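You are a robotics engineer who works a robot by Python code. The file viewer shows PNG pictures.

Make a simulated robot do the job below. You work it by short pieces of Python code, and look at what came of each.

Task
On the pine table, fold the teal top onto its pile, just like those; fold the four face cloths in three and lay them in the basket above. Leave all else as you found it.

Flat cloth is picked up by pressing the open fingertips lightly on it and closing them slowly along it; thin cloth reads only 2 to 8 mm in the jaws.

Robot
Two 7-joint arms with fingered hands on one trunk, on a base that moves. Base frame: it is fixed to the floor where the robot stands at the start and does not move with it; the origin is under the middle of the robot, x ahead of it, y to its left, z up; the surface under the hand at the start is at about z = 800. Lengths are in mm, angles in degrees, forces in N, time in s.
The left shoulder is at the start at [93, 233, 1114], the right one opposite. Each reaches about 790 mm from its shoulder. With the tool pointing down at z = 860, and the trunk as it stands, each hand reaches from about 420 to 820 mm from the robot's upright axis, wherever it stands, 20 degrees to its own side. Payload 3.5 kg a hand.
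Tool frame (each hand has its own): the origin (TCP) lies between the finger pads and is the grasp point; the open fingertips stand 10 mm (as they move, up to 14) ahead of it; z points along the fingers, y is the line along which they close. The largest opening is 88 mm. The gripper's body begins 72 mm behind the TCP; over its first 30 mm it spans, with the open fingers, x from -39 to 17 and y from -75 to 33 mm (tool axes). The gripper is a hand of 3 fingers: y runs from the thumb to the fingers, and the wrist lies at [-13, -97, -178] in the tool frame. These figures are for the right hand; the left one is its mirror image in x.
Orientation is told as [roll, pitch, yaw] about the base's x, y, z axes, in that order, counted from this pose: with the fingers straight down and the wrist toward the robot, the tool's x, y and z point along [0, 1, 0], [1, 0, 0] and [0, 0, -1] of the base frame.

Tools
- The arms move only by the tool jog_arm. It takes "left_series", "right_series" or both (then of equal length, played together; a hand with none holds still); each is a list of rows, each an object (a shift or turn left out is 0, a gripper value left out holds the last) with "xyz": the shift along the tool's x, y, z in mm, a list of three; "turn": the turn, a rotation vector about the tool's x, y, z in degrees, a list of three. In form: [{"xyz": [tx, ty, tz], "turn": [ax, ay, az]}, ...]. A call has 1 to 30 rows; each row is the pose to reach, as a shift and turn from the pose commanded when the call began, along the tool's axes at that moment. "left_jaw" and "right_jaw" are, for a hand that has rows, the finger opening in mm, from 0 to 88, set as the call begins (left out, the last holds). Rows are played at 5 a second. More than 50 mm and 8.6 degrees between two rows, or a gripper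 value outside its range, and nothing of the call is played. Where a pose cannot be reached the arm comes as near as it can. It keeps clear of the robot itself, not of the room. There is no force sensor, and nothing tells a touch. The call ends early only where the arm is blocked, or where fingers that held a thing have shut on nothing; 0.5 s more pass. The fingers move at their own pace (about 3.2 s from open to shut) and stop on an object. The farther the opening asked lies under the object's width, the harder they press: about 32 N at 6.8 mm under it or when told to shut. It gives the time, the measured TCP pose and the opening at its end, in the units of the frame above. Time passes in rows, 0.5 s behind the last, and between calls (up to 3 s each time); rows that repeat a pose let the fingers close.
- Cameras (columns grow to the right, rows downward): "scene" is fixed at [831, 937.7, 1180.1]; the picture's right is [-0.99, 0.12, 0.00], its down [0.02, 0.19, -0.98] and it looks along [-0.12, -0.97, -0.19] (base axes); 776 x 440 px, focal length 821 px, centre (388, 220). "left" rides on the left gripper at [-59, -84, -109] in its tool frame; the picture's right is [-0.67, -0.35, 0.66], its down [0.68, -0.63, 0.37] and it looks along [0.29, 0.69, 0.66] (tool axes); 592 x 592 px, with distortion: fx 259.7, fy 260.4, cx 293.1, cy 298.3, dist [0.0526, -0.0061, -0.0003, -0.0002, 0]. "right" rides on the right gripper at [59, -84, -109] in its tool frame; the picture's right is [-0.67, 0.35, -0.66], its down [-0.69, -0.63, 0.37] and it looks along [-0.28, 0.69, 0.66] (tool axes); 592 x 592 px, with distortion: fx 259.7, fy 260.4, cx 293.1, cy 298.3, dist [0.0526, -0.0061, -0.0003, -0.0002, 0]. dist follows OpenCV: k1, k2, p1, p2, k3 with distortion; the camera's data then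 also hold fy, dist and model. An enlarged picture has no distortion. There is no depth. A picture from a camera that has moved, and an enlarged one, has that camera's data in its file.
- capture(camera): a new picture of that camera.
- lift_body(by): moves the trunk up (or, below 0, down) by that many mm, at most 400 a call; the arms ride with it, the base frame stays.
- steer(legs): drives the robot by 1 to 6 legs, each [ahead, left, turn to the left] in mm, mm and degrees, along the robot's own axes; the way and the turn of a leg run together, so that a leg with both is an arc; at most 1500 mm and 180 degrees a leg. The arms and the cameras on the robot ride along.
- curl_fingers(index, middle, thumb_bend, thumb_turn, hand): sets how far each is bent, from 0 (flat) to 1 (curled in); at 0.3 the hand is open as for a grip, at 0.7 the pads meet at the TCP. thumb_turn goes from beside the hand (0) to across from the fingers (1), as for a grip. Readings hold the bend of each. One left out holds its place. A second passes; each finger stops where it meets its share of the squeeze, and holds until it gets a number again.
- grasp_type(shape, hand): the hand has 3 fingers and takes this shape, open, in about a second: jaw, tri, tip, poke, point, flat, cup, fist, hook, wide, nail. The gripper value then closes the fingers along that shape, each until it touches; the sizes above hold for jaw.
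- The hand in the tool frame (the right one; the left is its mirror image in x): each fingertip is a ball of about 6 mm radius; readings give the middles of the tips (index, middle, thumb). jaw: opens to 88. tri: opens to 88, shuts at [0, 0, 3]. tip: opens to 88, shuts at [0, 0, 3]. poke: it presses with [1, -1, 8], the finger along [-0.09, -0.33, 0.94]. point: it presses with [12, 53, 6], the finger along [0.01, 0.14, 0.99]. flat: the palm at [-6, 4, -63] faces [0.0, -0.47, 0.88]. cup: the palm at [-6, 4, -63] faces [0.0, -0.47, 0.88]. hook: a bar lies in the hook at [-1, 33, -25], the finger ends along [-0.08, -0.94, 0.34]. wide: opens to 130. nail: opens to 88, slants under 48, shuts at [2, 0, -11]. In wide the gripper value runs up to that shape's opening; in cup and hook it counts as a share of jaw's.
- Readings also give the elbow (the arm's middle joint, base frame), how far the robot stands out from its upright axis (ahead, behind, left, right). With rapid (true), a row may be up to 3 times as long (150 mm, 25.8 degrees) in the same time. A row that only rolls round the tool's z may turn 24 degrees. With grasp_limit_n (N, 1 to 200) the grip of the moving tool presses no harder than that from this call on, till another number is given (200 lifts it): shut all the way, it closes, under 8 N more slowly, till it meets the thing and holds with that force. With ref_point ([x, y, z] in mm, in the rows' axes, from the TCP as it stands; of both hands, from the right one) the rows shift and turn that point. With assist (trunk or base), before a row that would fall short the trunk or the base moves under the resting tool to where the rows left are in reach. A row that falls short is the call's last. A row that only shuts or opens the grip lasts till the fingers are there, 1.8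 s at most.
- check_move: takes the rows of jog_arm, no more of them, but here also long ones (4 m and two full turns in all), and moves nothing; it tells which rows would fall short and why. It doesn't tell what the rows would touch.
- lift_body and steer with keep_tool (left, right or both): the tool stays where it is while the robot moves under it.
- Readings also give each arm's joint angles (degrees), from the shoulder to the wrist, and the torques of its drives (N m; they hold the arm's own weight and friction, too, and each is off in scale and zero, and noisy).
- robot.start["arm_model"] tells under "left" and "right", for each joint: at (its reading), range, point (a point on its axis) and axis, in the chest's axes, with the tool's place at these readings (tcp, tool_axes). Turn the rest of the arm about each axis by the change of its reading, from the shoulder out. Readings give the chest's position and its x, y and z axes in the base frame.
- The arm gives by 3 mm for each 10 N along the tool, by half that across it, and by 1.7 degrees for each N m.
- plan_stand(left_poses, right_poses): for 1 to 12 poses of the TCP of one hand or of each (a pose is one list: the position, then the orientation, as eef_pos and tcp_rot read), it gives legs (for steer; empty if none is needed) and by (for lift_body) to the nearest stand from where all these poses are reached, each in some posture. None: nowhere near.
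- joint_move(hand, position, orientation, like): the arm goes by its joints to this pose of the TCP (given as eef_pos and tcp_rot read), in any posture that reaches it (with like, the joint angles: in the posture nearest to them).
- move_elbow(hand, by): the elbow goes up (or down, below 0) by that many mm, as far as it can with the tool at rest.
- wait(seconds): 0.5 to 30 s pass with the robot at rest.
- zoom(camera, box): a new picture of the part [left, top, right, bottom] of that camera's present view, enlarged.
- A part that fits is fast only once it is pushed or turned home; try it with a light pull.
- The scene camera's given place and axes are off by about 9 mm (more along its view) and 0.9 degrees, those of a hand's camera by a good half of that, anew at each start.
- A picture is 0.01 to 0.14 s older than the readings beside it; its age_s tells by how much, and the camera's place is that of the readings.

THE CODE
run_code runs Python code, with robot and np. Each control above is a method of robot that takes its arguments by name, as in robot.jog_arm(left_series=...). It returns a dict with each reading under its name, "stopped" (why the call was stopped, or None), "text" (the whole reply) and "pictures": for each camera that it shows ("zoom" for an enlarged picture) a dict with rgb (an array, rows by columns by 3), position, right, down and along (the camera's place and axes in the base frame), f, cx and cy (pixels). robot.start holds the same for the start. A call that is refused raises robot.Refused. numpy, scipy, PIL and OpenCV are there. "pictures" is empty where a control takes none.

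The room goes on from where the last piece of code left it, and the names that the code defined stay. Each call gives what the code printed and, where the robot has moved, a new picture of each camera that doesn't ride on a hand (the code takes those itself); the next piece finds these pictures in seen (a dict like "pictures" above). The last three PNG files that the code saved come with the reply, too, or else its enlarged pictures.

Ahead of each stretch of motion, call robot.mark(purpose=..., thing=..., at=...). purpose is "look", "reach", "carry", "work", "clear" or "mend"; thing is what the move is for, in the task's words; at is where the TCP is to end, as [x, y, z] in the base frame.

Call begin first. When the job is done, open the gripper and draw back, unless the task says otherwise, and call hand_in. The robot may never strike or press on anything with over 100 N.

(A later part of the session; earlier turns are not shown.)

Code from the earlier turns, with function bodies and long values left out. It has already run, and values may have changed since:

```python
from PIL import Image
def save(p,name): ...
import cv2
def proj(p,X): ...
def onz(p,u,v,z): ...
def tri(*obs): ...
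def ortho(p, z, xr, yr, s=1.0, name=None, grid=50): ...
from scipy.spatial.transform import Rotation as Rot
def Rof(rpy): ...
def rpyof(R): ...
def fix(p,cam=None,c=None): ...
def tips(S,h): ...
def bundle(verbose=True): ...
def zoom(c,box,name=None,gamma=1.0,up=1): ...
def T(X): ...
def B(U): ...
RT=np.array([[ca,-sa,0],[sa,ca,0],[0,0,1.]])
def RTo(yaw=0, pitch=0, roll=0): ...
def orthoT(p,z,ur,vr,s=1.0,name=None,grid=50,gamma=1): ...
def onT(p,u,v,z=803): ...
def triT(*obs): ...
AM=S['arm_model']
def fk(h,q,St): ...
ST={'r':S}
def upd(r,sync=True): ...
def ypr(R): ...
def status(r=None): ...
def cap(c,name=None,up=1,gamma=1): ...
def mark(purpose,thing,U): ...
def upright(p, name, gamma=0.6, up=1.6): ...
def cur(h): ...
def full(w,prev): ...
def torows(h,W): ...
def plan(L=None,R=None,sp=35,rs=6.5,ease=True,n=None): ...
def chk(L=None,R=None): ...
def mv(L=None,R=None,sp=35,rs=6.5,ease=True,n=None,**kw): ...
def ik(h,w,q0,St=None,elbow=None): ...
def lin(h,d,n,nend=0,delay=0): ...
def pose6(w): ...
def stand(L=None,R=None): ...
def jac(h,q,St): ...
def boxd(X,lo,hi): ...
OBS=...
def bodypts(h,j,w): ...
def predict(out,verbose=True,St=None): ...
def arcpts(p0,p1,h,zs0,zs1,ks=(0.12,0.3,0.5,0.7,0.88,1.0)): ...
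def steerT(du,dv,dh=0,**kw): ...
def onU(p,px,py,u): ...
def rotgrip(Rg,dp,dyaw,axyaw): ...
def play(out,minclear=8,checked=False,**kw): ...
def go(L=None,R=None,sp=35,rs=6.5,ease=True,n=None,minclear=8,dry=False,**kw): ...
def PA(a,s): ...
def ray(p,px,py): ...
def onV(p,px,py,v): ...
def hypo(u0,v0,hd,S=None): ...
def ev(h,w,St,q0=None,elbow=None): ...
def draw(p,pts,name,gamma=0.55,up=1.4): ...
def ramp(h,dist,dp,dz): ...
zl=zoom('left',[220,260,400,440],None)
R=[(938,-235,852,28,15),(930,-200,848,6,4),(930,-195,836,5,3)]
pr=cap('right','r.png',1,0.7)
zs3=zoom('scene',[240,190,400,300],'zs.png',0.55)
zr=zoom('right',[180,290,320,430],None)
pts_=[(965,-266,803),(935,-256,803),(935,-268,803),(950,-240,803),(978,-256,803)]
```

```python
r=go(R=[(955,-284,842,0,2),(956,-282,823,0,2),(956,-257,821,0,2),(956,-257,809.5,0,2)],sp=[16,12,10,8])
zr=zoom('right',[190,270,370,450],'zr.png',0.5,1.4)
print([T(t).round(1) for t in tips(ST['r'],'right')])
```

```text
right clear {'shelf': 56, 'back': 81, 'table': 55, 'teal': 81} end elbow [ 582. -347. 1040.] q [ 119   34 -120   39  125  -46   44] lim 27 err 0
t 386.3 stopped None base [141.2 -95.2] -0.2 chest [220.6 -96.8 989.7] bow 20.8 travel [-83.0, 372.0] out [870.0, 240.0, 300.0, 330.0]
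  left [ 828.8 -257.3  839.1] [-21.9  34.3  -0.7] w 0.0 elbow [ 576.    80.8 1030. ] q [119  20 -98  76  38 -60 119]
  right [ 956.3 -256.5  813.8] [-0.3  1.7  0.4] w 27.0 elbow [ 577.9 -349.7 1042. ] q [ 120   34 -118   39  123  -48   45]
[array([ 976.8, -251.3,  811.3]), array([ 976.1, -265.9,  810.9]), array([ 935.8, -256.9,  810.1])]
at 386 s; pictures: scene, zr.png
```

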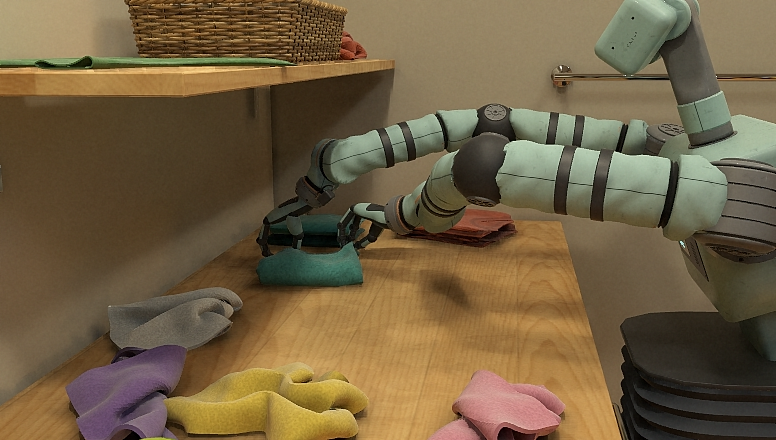

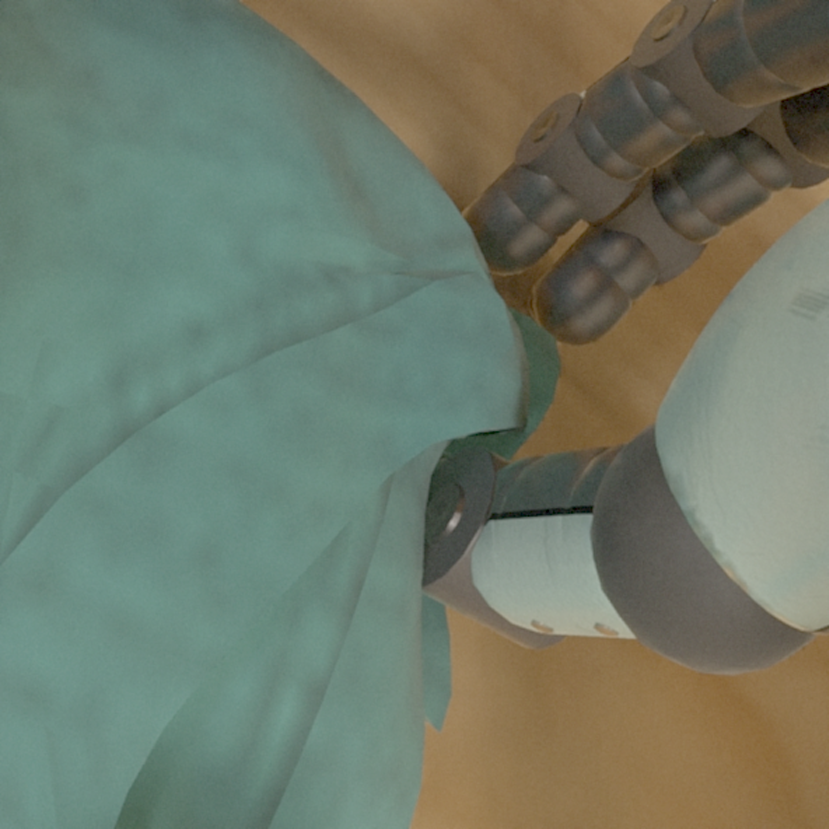

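```python
r=play({'right':lin('right',[-14,0,-1,0,-4],5,5)},rj=0,lim=20)
r=go(R=[(941,-258,840,0,3)],sp=9)
pr=cap('right','r.png',1,0.7)
zr=zoom('right',[190,270,370,450],'zr.png',0.5,1.4)
zs3=zoom('scene',[240,190,400,300],'zs.png',0.55)
```

```text
t 388.4 stopped None base [141.2 -95.2] -0.2 chest [220.9 -96.8 989.5] bow 20.9 travel [-83.0, 372.0] out [840.0, 240.0, 300.0, 330.0]
  left [ 829.  -257.4  839.1] [-21.9  34.3  -0.7] w 0.0 elbow [ 576.    80.8 1030. ] q [119  20 -98  76  38 -60 119]
  right [ 943.1 -256.3  812.7] [ 0.1 -2.   0.2] w 0.0 elbow [ 576.8 -353.1 1047. ] q [ 120   35 -116   40  125  -52   44]
right clear {'shelf': 73, 'back': 92, 'table': 59, 'teal': 98} end elbow [ 571. -368. 1074.] q [ 125   39 -121   50  119  -45   51] lim 26 err 0
t 389.7 stopped None base [141.2 -95.2] -0.2 chest [223.  -97.1 987.5] bow 21.1 travel [-83.0, 372.0] out [840.0, 240.0, 300.0, 350.0]
  left [ 829.3 -257.8  838.9] [-22.   34.3  -0.7] w 0.0 elbow [ 576.7   82.1 1029. ] q [120  21 -98  77  38 -60 119]
  right [ 941.3 -257.8  840.6] [-0.2  2.9  0.3] w 0.0 elbow [ 567.1 -367.2 1085. ] q [ 128   39 -125   52  121  -44   52]
at 390 s; pictures: scene, r.png, zr.png, zs.png
```

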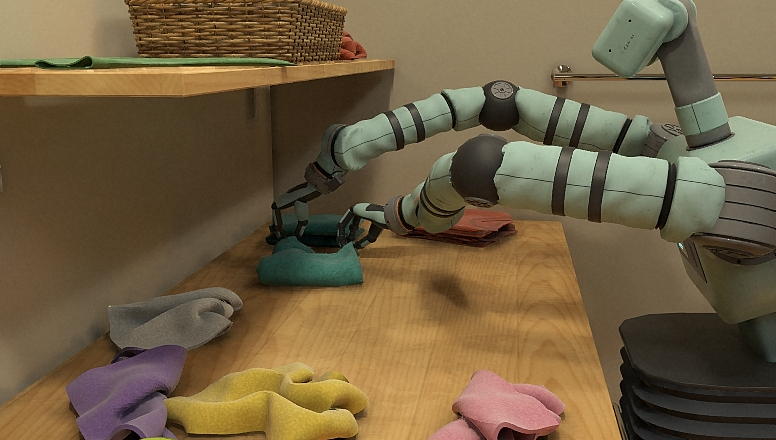

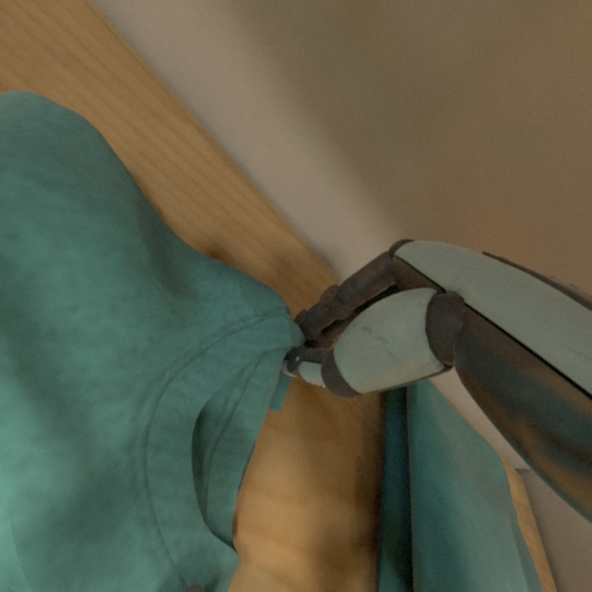

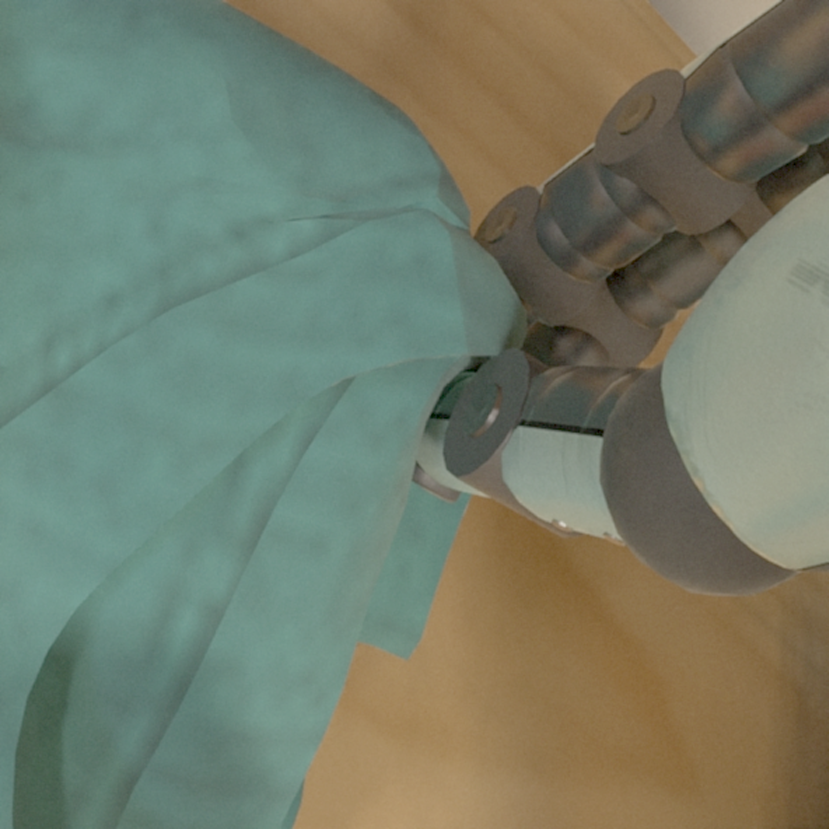

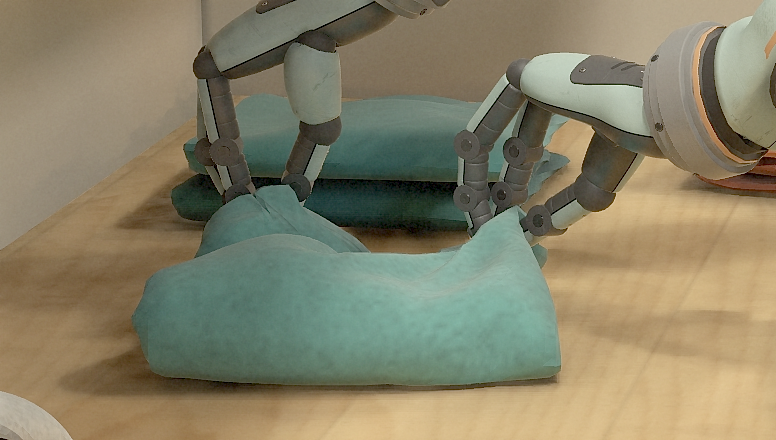

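```python
def sim(h,wl,q,St,w0,n=12,skip=()):
    W=[np.array(w0,float)]
    for w in wl: W.append(full(w,W[-1]))
    q=np.array(q,float);cl={k:1e9 for k in OBS if k not in skip};rg=np.array(AM[h]['range']);lim=1e9;emax=0
    for a_,b_ in zip(W[:-1],W[1:]):
        for s in np.arange(1,n+1)/n:
            w=a_+(b_-a_)*s;X=B(w[:3]);Rw=RTo(*w[3:])
            for it in range(6):
                J,j,t,A=jac(h,q,St)
                e=np.concatenate([X-t,200*Rot.from_matrix(Rw@A.T).as_rotvec()])
                q+=np.degrees(J.T@np.linalg.solve(J@J.T+25*np.eye(6),e))
            emax=max(emax,np.linalg.norm(e));Pn,rr=bodypts(h,j,w)
            for k in cl: cl[k]=min(cl[k],(boxd(Pn,*OBS[k])-rr).min())
            lim=min(lim,(q-rg[:,0]).min(),(rg[:,1]-q).min())
    print(h,W[-1].round(),{k:int(v) for k,v in cl.items() if v<90},'elbow',T(j[3]).round(),'q',q.round().astype(int),'lim',int(lim),'err',round(emax))
    return q,W[-1]
S0=ST['r']
LA=[(842,-275,868,-26,34),(860,-307,882,-32,34)];RA=[(954,-275,870,0,9),(972,-307,884,0,16)]
ql,wl=sim('left',LA,S0['left_joint angles'],S0,cur('left'))
qr,wr=sim('right',RA,S0['right_joint angles'],S0,cur('right'))
for dv in (-155,-170):
    S1=hypo(159,-95+dv,-0.2);d=np.array([18,dv,0,0,0,0])
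    sim('left',[(868,-526,868,-48,38)],ql,S1,wl+d);sim('right',[(982,-526,868,-5,14)],qr,S1,wr+d)
```

```text
left [ 860. -307.  882.  -32.   34.   -1.] {'table': 62} elbow [ 566.   38. 1040.] q [ 124   13 -100   55   45  -34   97] lim 35 err 0
right [ 972. -307.  884.    0.   16.    0.] {'shelf': 58, 'back': 80, 'table': 89} elbow [ 561. -392. 1098.] q [ 130   45 -130   55  108  -29   54] lim 16 err 0
left [ 868. -526.  868.  -48.   38.   -1.] {'table': 80, 'rust': 43, 'rust2': 32, 'teal': 51} elbow [ 562. -172. 1004.] q [ 122    0 -110   32   43   -3   86] lim 22 err 0
right [ 982. -526.  868.   -5.   14.    0.] {'wall': 69, 'rail': 36, 'shelf': 54, 'back': 63, 'teal': 72} elbow [ 572. -576. 1094.] q [ 129   50 -131   56  109  -29   53] lim 15 err 0
left [ 868. -526.  868.  -48.   38.   -1.] {'table': 80, 'rust': 43, 'rust2': 32, 'teal': 51} elbow [ 576. -161. 1007.] q [ 120    5 -102   40   34   -8   89] lim 28 err 0
right [ 982. -526.  868.   -5.   14.    0.] {'wall': 63, 'rail': 30, 'shelf': 54, 'back': 63, 'teal': 72} elbow [ 574. -582. 1097.] q [ 129   48 -133   56  108  -29   57] lim 14 err 0
at 390 s; pictures: none, as the robot has not moved
```

```python
mark('carry','folded teal top',[925,-526,868])
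r=go(L=LA,R=RA,sp=13)
pl=cap('left','l.png',1,0.7);pr=cap('right','r.png',1,0.7)
zs3=zoom('scene',[230,180,400,300],'zs.png',0.55)
```

```text
left clear {'table': 68, 'teal': 111} end elbow [ 566.   38. 1040.] q [ 124   13 -100   55   45  -34   97] lim 35 err 0
right clear {'shelf': 57, 'back': 80, 'table': 95, 'teal': 105} end elbow [ 561. -392. 1098.] q [ 130   45 -130   55  108  -29   54] lim 16 err 0
t 392.2 stopped None base [141.2 -95.2] -0.2 chest [223.  -97.5 987.7] bow 21.1 travel [-83.0, 372.0] out [860.0, 240.0, 300.0, 380.0]
  left [ 860.6 -307.5  882.8] [-31.9  34.2  -0.9] w 0.0 elbow [ 563.9   41.3 1043. ] q [ 124   14 -100   57   44  -35   98]
  right [ 971.9 -306.9  884.4] [-0.1 16.   0.2] w 0.0 elbow [ 555.5 -404.5 1094. ] q [ 128   47 -122   56  100  -33   58]
at 392 s; pictures: scene, l.png, r.png, zs.png
```

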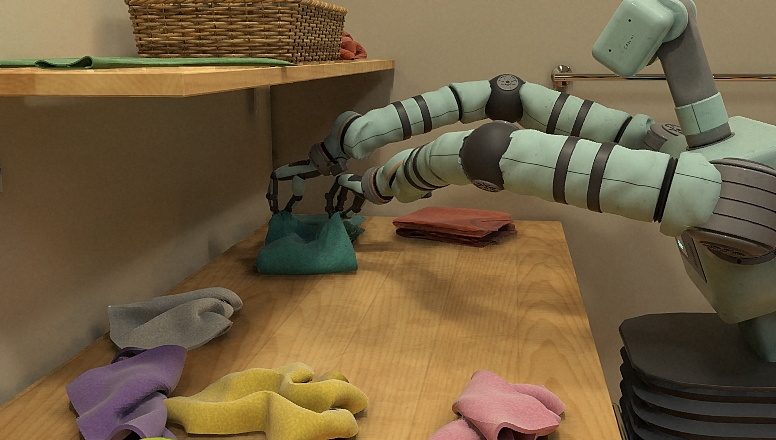

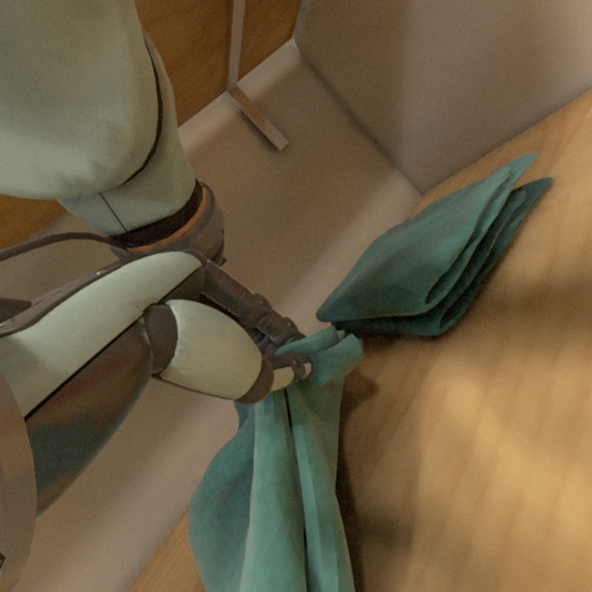

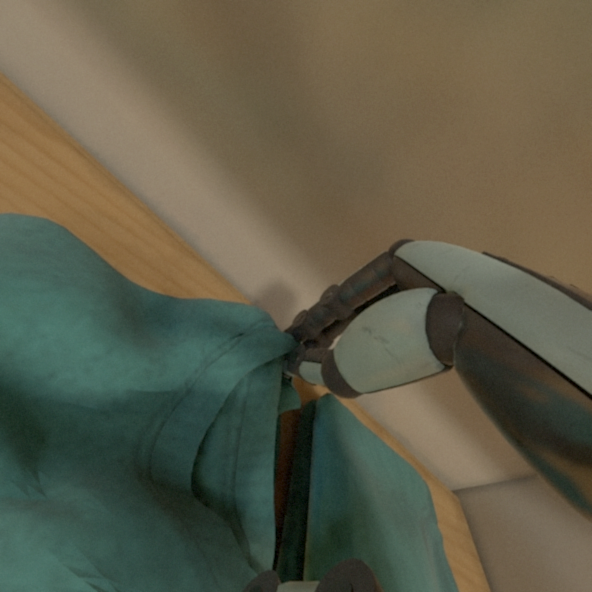

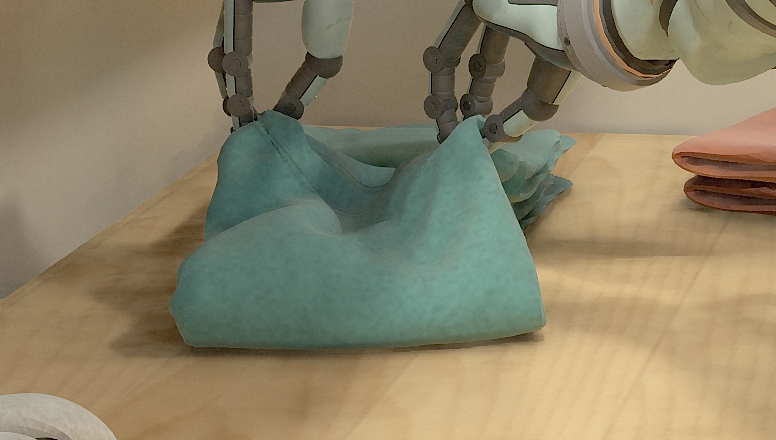

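```python
r=go(L=[(860,-316,890,-34,34)],R=[(984,-316,891,0,18)],sp=8)
pl=cap('left',None);pr=cap('right',None)
zs3=zoom('scene',[230,180,400,300],'zs.png',0.55)
print(onT(zs3,185,345,803),onT(zs3,545,328,806))
orthoT(pl,843,(780,1060),(-600,-300),3,'ol.png',gamma=0.6)
zl=zoom('left',[280,250,480,450],'zl.png',0.5,1.4)
```

```text
left clear {'table': 106, 'teal': 111} end elbow [ 564.   31. 1043.] q [ 125   12 -101   53   48  -30   93] lim 34 err 0
right clear {'shelf': 59, 'back': 71, 'teal': 106} end elbow [ 564. -403. 1081.] q [ 126   46 -120   51  102  -32   53] lim 25 err 0
t 393.5 stopped None base [141.2 -95.2] -0.2 chest [223.1 -97.5 987.7] bow 21.1 travel [-83.0, 372.0] out [870.0, 240.0, 310.0, 390.0]
  left [ 860.6 -317.2  890.6] [-34.2  34.3  -0.4] w 0.0 elbow [ 560.9   33.2 1046. ] q [ 125   12 -100   54   47  -31   94]
  right [ 984.  -316.8  891.1] [ 0.  18.2  0.3] w 0.0 elbow [ 557.9 -405.9 1088. ] q [ 127   47 -121   53  100  -31   55]
[ 968.1 -170.3  803. ] [ 806.2 -215.4  806. ]
at 394 s; pictures: scene, zs.png, ol.png, zl.png
```

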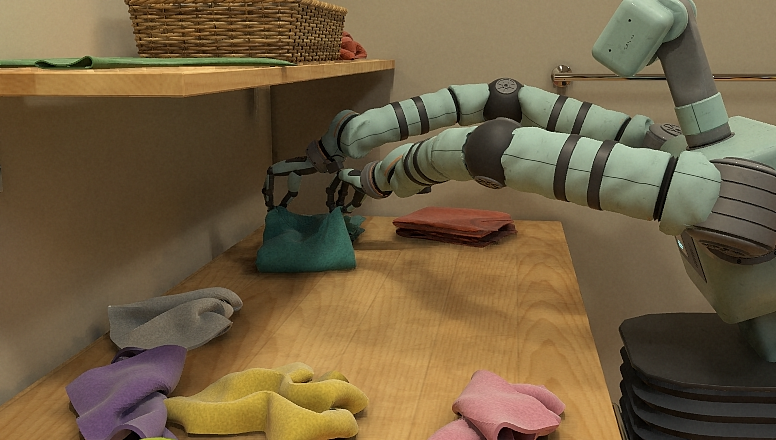

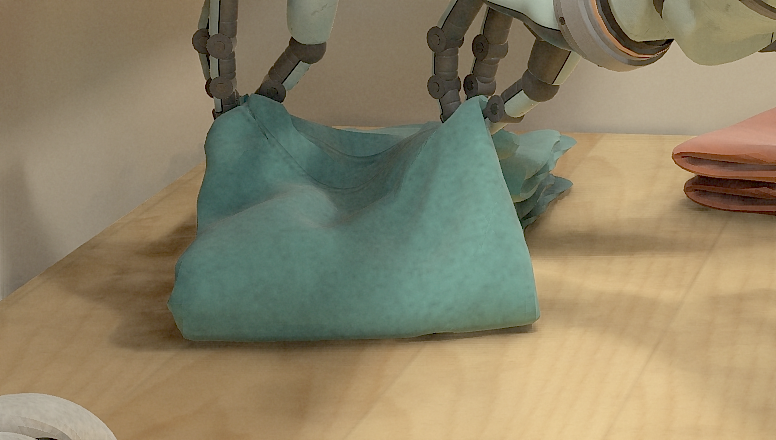

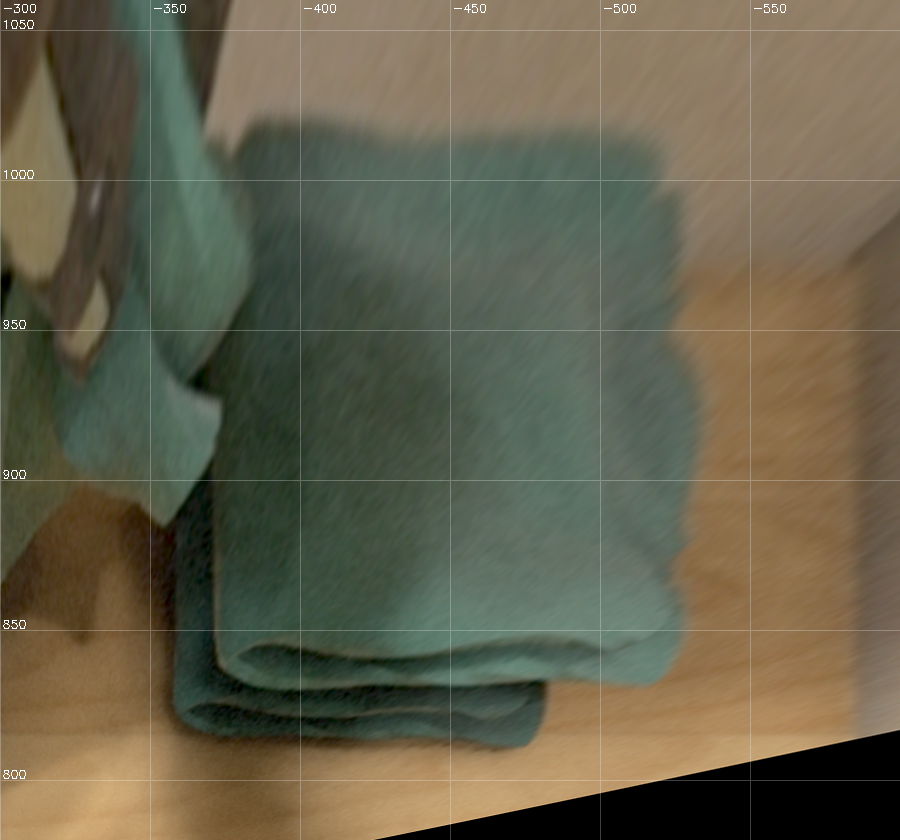

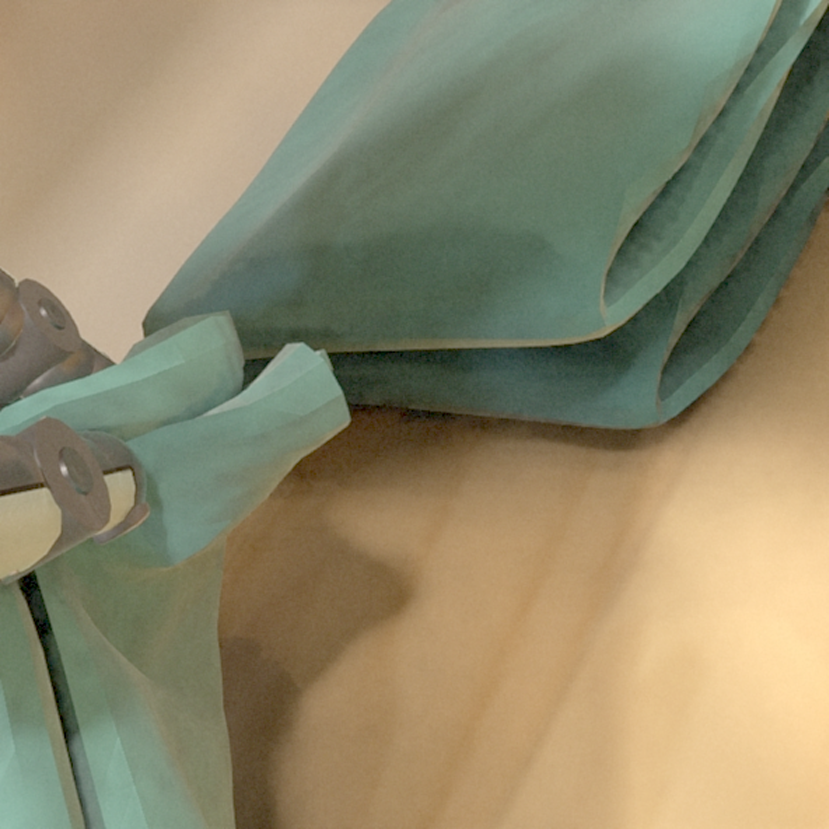

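```python
r=steerT(14,-105,0)
pl=cap('left','l.png',1,0.7);pr=cap('right','r.png',1,0.7)
zs3=zoom('scene',[230,170,400,280],'zs.png',0.55)
```

```text
t 395.4 stopped None base [ 159.5 -196.2] 0.0 chest [ 237.5 -201.4  987.5] bow 21.1 travel [-82.0, 372.0] out [870.0, 250.0, 300.0, 390.0]
  left [ 875.6 -420.3  890.1] [-34.2  34.2  -0.3] w 0.0 elbow [ 575.1  -68.6 1046. ] q [ 126   12 -100   54   47  -31   94]
  right [ 998.7 -419.8  890.7] [ 0.  18.2  0.4] w 0.0 elbow [ 572.1 -507.8 1088. ] q [ 127   47 -121   53  100  -31   55]
at 396 s; pictures: scene, l.png, r.png, zs.png
```

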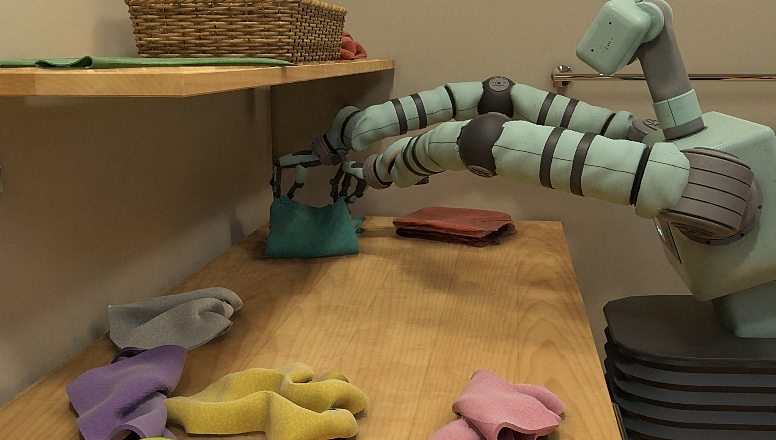

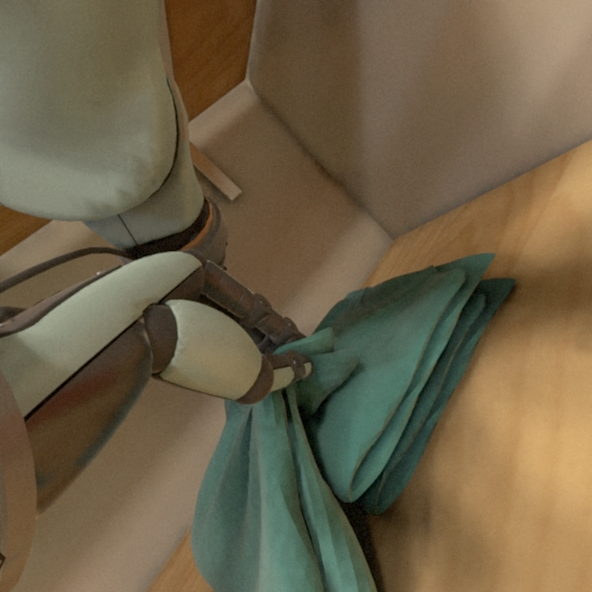

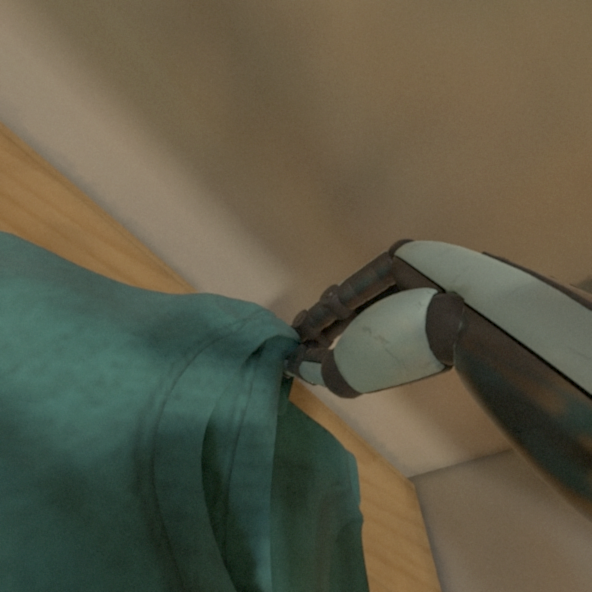

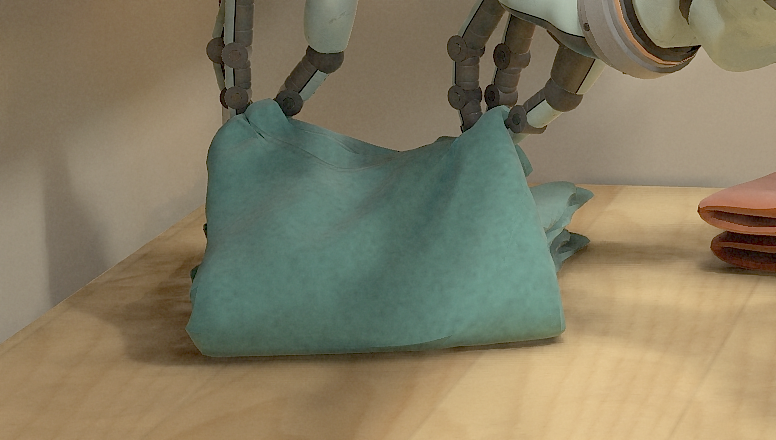

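```python
r=go(L=[(872,-442,912,-44,37)],R=[(996,-442,912,-2,20)],sp=9,quiet=True)
r=steerT(0,-62,0)
pl=cap('left','l.png',1,0.7);pr=cap('right','r.png',1,0.7)
zs3=zoom('scene',[230,170,400,280],'zs.png',0.55)
```

```text
left clear {'shelf': 113, 'table': 114, 'rust': 79, 'rust2': 94, 'teal': 86} end elbow [ 574.  -82. 1047.] q [ 127   10 -104   46   49  -14   83] lim 32 err 0
right clear {'rail': 82, 'shelf': 42, 'back': 57, 'teal': 99} end elbow [ 570. -521. 1095.] q [ 128   50 -122   54   98  -31   57] lim 24 err 0
t 400.5 stopped None base [ 156.3 -258.2] 0.2 chest [ 237.4 -261.9  987.6] bow 21.1 travel [-83.0, 372.0] out [870.0, 250.0, 310.0, 400.0]
  left [ 870.8 -502.6  912.7] [-43.9  37.1  -0.4] w 0.0 elbow [ 573.6 -135.4 1049. ] q [ 126   12 -101   49   47  -17   84]
  right [ 995.3 -503.5  912.5] [-2.  20.   0.3] w 0.0 elbow [ 562.8 -583.9 1101. ] q [ 129   50 -122   56   97  -31   59]
at 401 s; pictures: scene, l.png, r.png, zs.png
```

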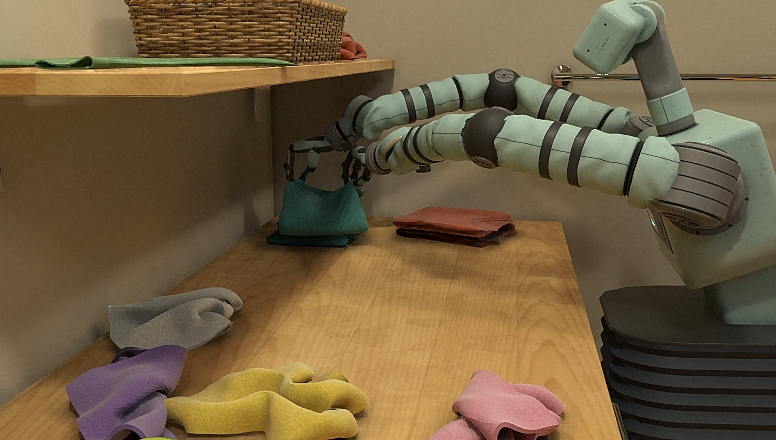

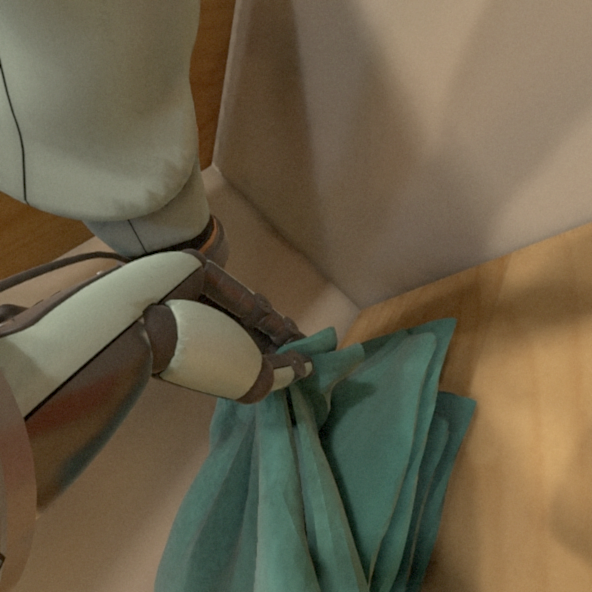

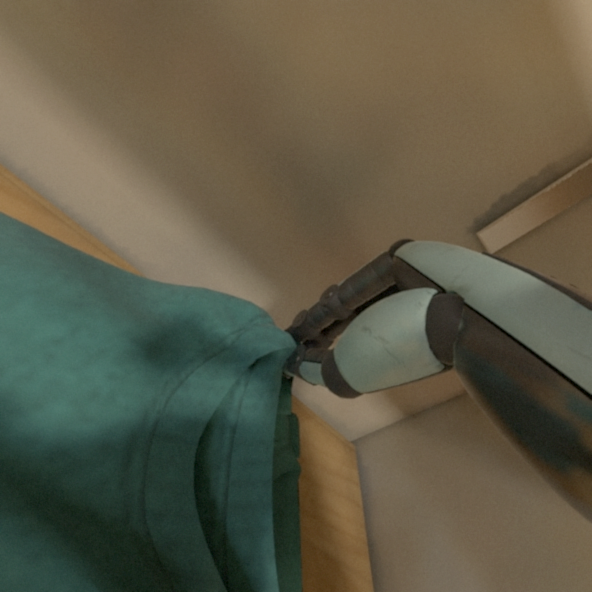

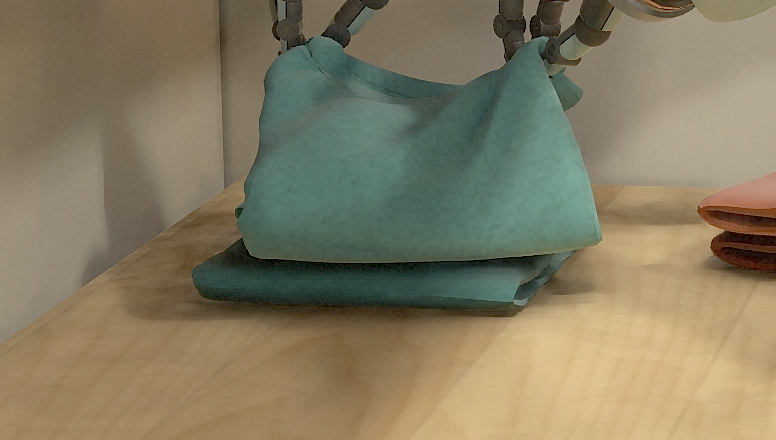

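```python
print('upper corner',onT(pl,456,318,830),onT(pl,435,334,840),'lower',onT(pl,477,402,806))
for px,py,v in ((245,250,-385),(600,240,-400),(420,262,-385),(192,270,-378),(515,303,-378),(237,212,-420),(570,255,-535)):
    print(px,py,onV(zs3,px,py,v))
zl=zoom('left',[280,280,592,592],'zl.png',0.5,1.4)
zs4=zoom('scene',[255,200,385,260],'zs.png',0.5,1.4)
orthoT(pl,835,(780,1060),(-620,-340),3,'ol.png',gamma=0.6)
```

```text
upper corner [ 859.9 -604.1  830. ] [ 861.  -579.4  840. ] lower [ 848.6 -550.9  806. ]
245 250 [ 994.2 -385.   827.6]
600 240 [ 820.4 -400.   835.4]
420 262 [ 906.6 -385.   824.7]
192 270 [1019.2 -378.   818.2]
515 303 [ 858.3 -378.   807.7]
237 212 [1008.  -420.   838.9]
570 255 [ 860.2 -535.   796.6]
at 401 s; pictures: zl.png, zs.png, ol.png
```

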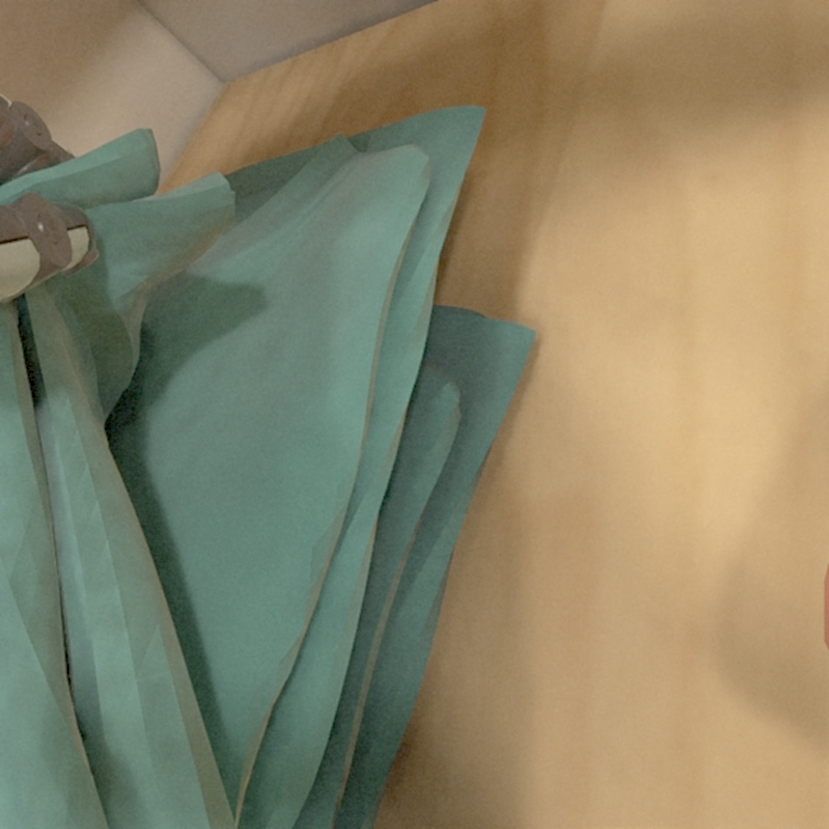

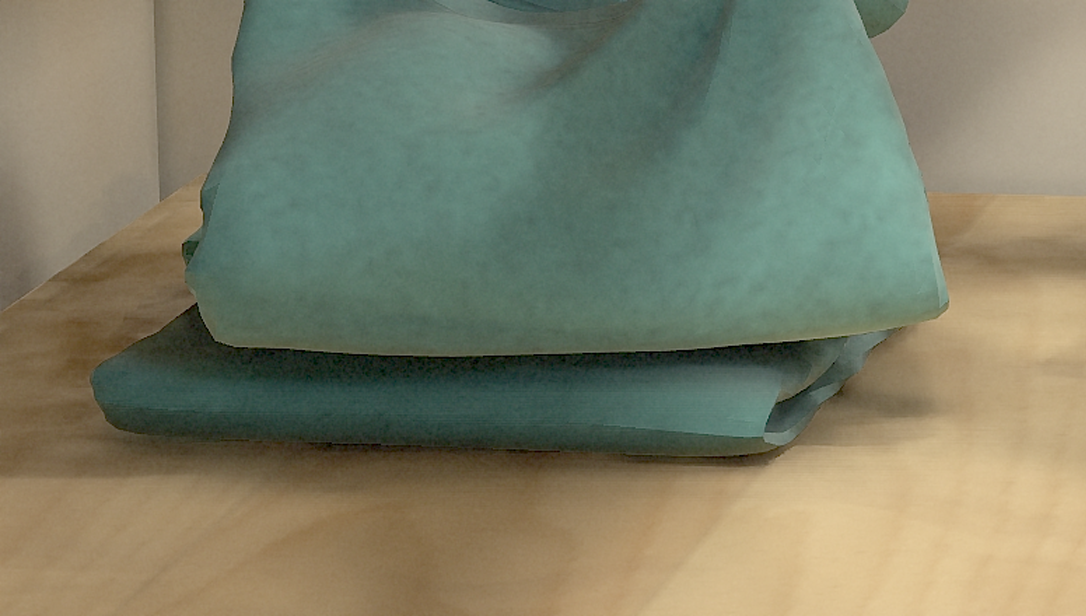

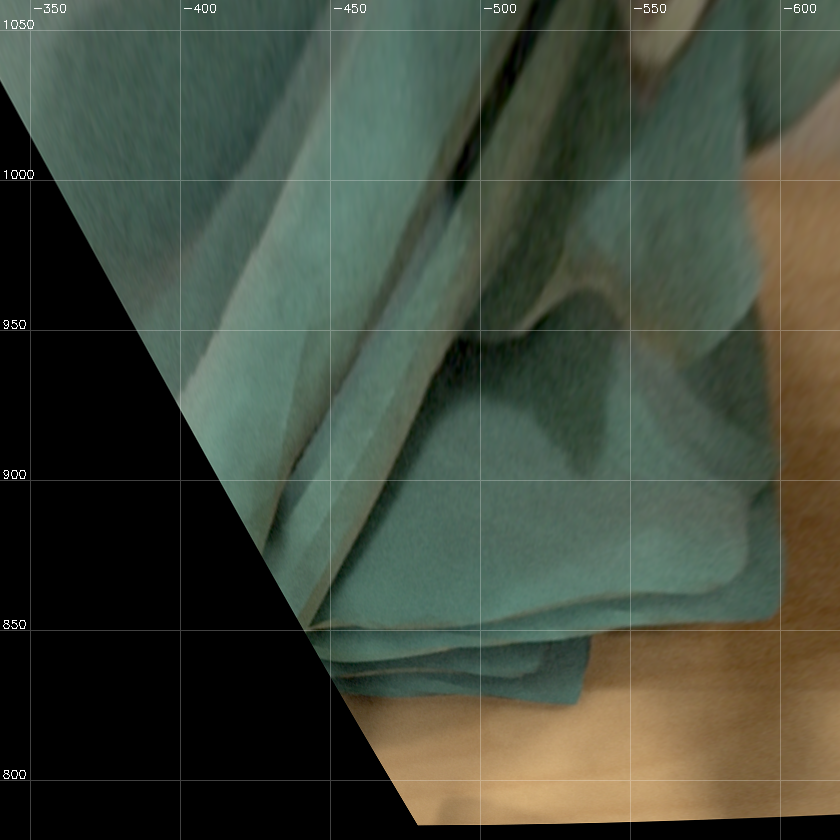

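```python
zs5=zoom('scene',[270,60,440,200],'zs.png',0.6,1.4)
HS=np.array([(6,6,2,6),(6,16,-14,8),(7,25,-38,10),(8,22,-60,11),(8,15,-82,14),(-9,6,2,6),(-10,16,-14,8),(-12,25,-38,10),(-15,22,-60,11),(-17,15,-82,14),
 (0,-5,0,6),(0,-20,-16,9),(0,-35,-42,11),(0,-40,-70,16),(-5,-15,-95,26),(-10,-58,-120,38),(-13,-97,-178,50),(64,-96,-121,26),(35,-80,-125,14)],float)
def hsp(h,w):
    w=np.array(list(w)+[0]*(6-len(w)),float);Rw=RT.T@RTo(*w[3:]);sx=1 if h=='right' else -1
    return w[:3]+(HS[:,:3]*[sx,1,1])@Rw.T,HS[:,3]
def hh(wl,wr):
    a,ra=hsp('left',wl);b,rb=hsp('right',wr)
    D=np.linalg.norm(a[:,None]-b[None],axis=2)-ra[:,None]-rb[None];i,j=np.unravel_index(D.argmin(),D.shape)
    sh=min((boxd(a,*OBS['shelf'])-ra).min(),(boxd(b,*OBS['shelf'])-rb).min())
    return round(D.min()),int(i),int(j),'shelf',round(sh)
print(hh(cur('left'),cur('right')))
im=(255*(zs5['rgb']/255.)**0.6).astype(np.uint8);im=cv2.resize(im,None,fx=2,fy=2,interpolation=cv2.INTER_CUBIC)
for h,c in (('left',(255,0,0)),('right',(255,255,0))):
    X,rr=hsp(h,cur(h))
    for x_,r_ in zip(X,rr):
        q=fix(zs5);uv=proj(q,B(x_))*2;d=(B(x_)-q['position'])@q['along']
        cv2.circle(im,(int(uv[0]),int(uv[1])),int(2*r_*q['f']/d),c,1)
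Image.fromarray(im).save('zs.png')
print(hsp('right',(0,0,0,0,15,50))[0][[15,16,17]].round(),hsp('right',(0,0,0,0,15,-50))[0][[15,16,17]].round())
```

```text
(-9, 9, 17, 'shelf', 44)
[[ -74.  -98.   52.]
 [-121. -145.   76.]
 [-126.  -52.   98.]] [[ -78.   85.   67.]
 [-126.  128.   95.]
 [-100.  134.    3.]]
at 401 s; pictures: zs.png
```

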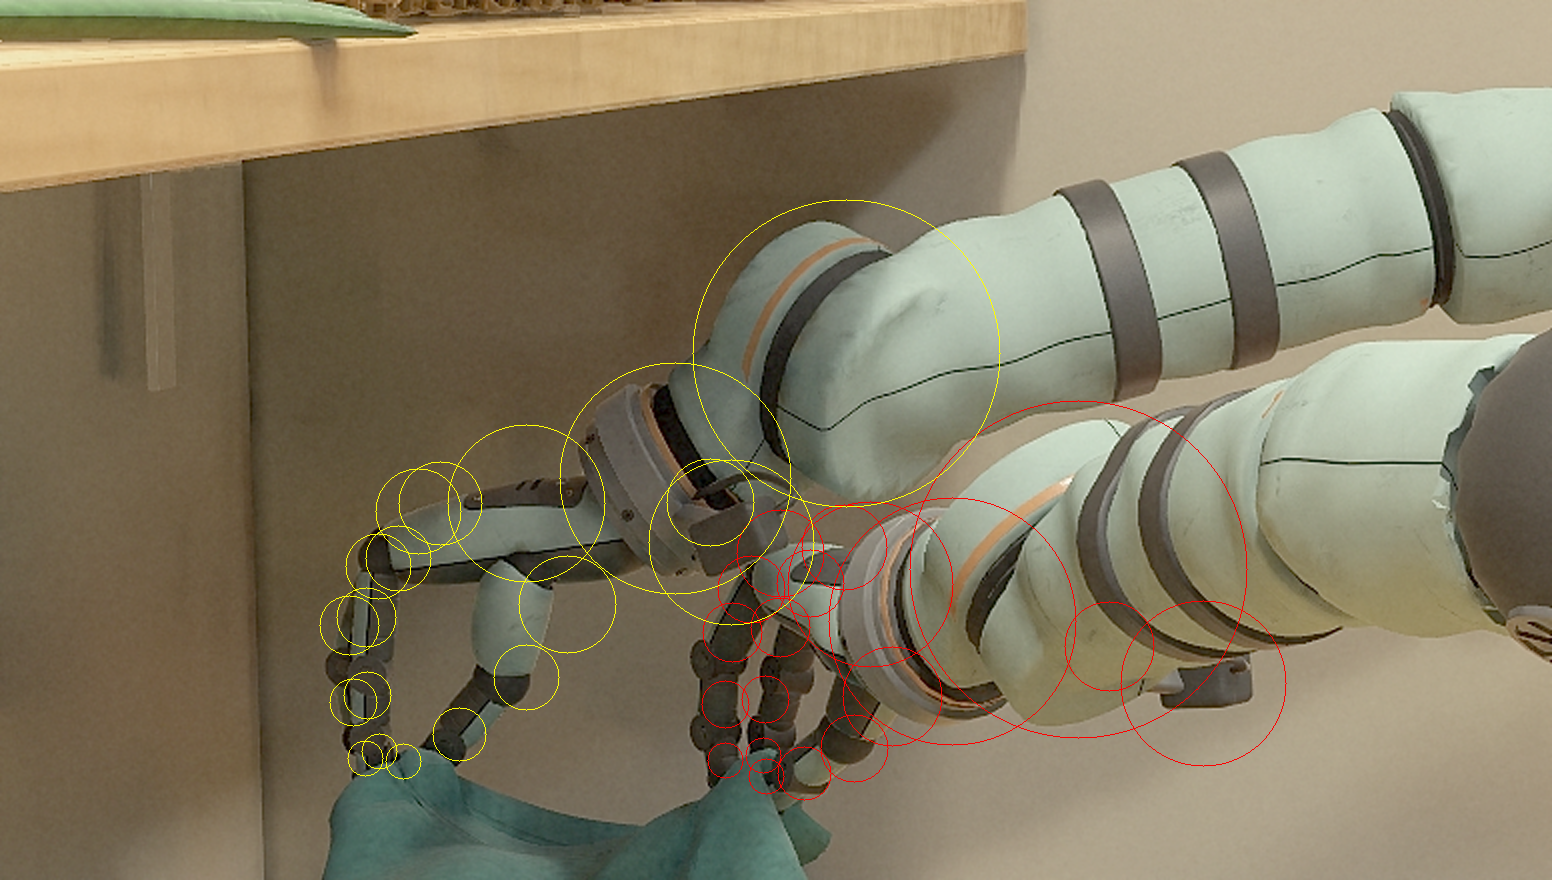

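```python
HS[17]=(62,-90,-116,19);HS[4]=(8,8,-82,13);HS[9]=(-15,8,-82,13);HS[15,3]=36;HS[16,3]=48;HS[18]=(35,-78,-125,10)
print('now',hh(cur('left'),cur('right')))
for z in (985,1000):
  for lp in (40,52):
    wl=(871,-420,z,-44,lp,0)
    for yaw in (0,10):
      for p in (15,22,28):
        for ro in (0,20,30,40,50):
            wr=(995,-420,z,yaw,p,ro);c=hh(wl,wr)
            if c[0]>=4 and c[4]>=8: print(z,'lp',lp,'R',yaw,p,ro,c,hsp('right',wr)[0][16].round())
```

```text
now (2, 9, 17, 'shelf', 46)
985 lp 40 R 0 15 40 (30, 3, 17, 'shelf', 9) [ 868. -544. 1084.]
985 lp 40 R 0 15 50 (41, 2, 17, 'shelf', 32) [ 874. -565. 1061.]
985 lp 40 R 0 22 40 (16, 3, 17, 'shelf', 26) [ 857. -544. 1067.]
985 lp 40 R 0 22 50 (30, 2, 17, 'shelf', 47) [ 866. -565. 1046.]
985 lp 40 R 0 28 40 (8, 2, 17, 'shelf', 41) [ 849. -544. 1052.]
985 lp 40 R 0 28 50 (23, 2, 17, 'shelf', 61) [ 860. -565. 1032.]
985 lp 40 R 10 15 40 (46, 2, 17, 'shelf', 9) [ 892. -565. 1084.]
985 lp 40 R 10 15 50 (58, 2, 17, 'shelf', 32) [ 901. -583. 1061.]
985 lp 40 R 10 22 40 (34, 2, 17, 'shelf', 26) [ 881. -566. 1067.]
985 lp 40 R 10 22 50 (50, 2, 17, 'shelf', 47) [ 893. -585. 1046.]
985 lp 40 R 10 28 30 (11, 2, 17, 'shelf', 23) [ 860. -546. 1070.]
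985 lp 40 R 10 28 40 (27, 2, 17, 'shelf', 41) [ 873. -568. 1052.]
985 lp 40 R 10 28 50 (45, 2, 17, 'shelf', 61) [ 887. -586. 1032.]
985 lp 52 R 0 15 40 (40, 2, 17, 'shelf', 9) [ 868. -544. 1084.]
985 lp 52 R 0 15 50 (49, 2, 17, 'shelf', 32) [ 874. -565. 1061.]
985 lp 52 R 0 22 40 (25, 2, 17, 'shelf', 26) [ 857. -544. 1067.]
985 lp 52 R 0 22 50 (37, 2, 17, 'shelf', 47) [ 866. -565. 1046.]
985 lp 52 R 0 28 40 (14, 2, 17, 'shelf', 41) [ 849. -544. 1052.]
985 lp 52 R 0 28 50 (30, 2, 17, 'shelf', 61) [ 860. -565. 1032.]
985 lp 52 R 10 15 40 (53, 2, 17, 'shelf', 9) [ 892. -565. 1084.]
985 lp 52 R 10 15 50 (66, 2, 17, 'shelf', 32) [ 901. -583. 1061.]
985 lp 52 R 10 22 40 (42, 2, 17, 'shelf', 26) [ 881. -566. 1067.]
985 lp 52 R 10 22 50 (58, 2, 17, 'shelf', 47) [ 893. -585. 1046.]
985 lp 52 R 10 28 30 (17, 2, 17, 'shelf', 23) [ 860. -546. 1070.]
985 lp 52 R 10 28 40 (34, 2, 17, 'shelf', 41) [ 873. -568. 1052.]
985 lp 52 R 10 28 50 (52, 2, 17, 'shelf', 61) [ 887. -586. 1032.]
1000 lp 40 R 0 15 50 (41, 2, 17, 'shelf', 17) [ 874. -565. 1076.]
1000 lp 40 R 0 22 40 (16, 3, 17, 'shelf', 11) [ 857. -544. 1082.]
1000 lp 40 R 0 22 50 (30, 2, 17, 'shelf', 32) [ 866. -565. 1061.]
1000 lp 40 R 0 28 40 (8, 2, 17, 'shelf', 26) [ 849. -544. 1067.]
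1000 lp 40 R 0 28 50 (23, 2, 17, 'shelf', 46) [ 860. -565. 1047.]
1000 lp 40 R 10 15 50 (58, 2, 17, 'shelf', 17) [ 901. -583. 1076.]
1000 lp 40 R 10 22 40 (34, 2, 17, 'shelf', 11) [ 881. -566. 1082.]
1000 lp 40 R 10 22 50 (50, 2, 17, 'shelf', 32) [ 893. -585. 1061.]
1000 lp 40 R 10 28 30 (11, 2, 17, 'shelf', 8) [ 860. -546. 1085.]
1000 lp 40 R 10 28 40 (27, 2, 17, 'shelf', 26) [ 873. -568. 1067.]
1000 lp 40 R 10 28 50 (45, 2, 17, 'shelf', 46) [ 887. -586. 1047.]
1000 lp 52 R 0 15 50 (49, 2, 17, 'shelf', 17) [ 874. -565. 1076.]
1000 lp 52 R 0 22 40 (25, 2, 17, 'shelf', 11) [ 857. -544. 1082.]
1000 lp 52 R 0 22 50 (37, 2, 17, 'shelf', 32) [ 866. -565. 1061.]
1000 lp 52 R 0 28 40 (14, 2, 17, 'shelf', 26) [ 849. -544. 1067.]
1000 lp 52 R 0 28 50 (30, 2, 17, 'shelf', 46) [ 860. -565. 1047.]
1000 lp 52 R 10 15 50 (66, 2, 17, 'shelf', 17) [ 901. -583. 1076.]
1000 lp 52 R 10 22 40 (42, 2, 17, 'shelf', 11) [ 881. -566. 1082.]
1000 lp 52 R 10 22 50 (58, 2, 17, 'shelf', 32) [ 893. -585. 1061.]
1000 lp 52 R 10 28 30 (17, 2, 17, 'shelf', 8) [ 860. -546. 1085.]
1000 lp 52 R 10 28 40 (34, 2, 17, 'shelf', 26) [ 873. -568. 1067.]
1000 lp 52 R 10 28 50 (52, 2, 17, 'shelf', 46) [ 887. -586. 1047.]
at 401 s; pictures: none, as the robot has not moved
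```

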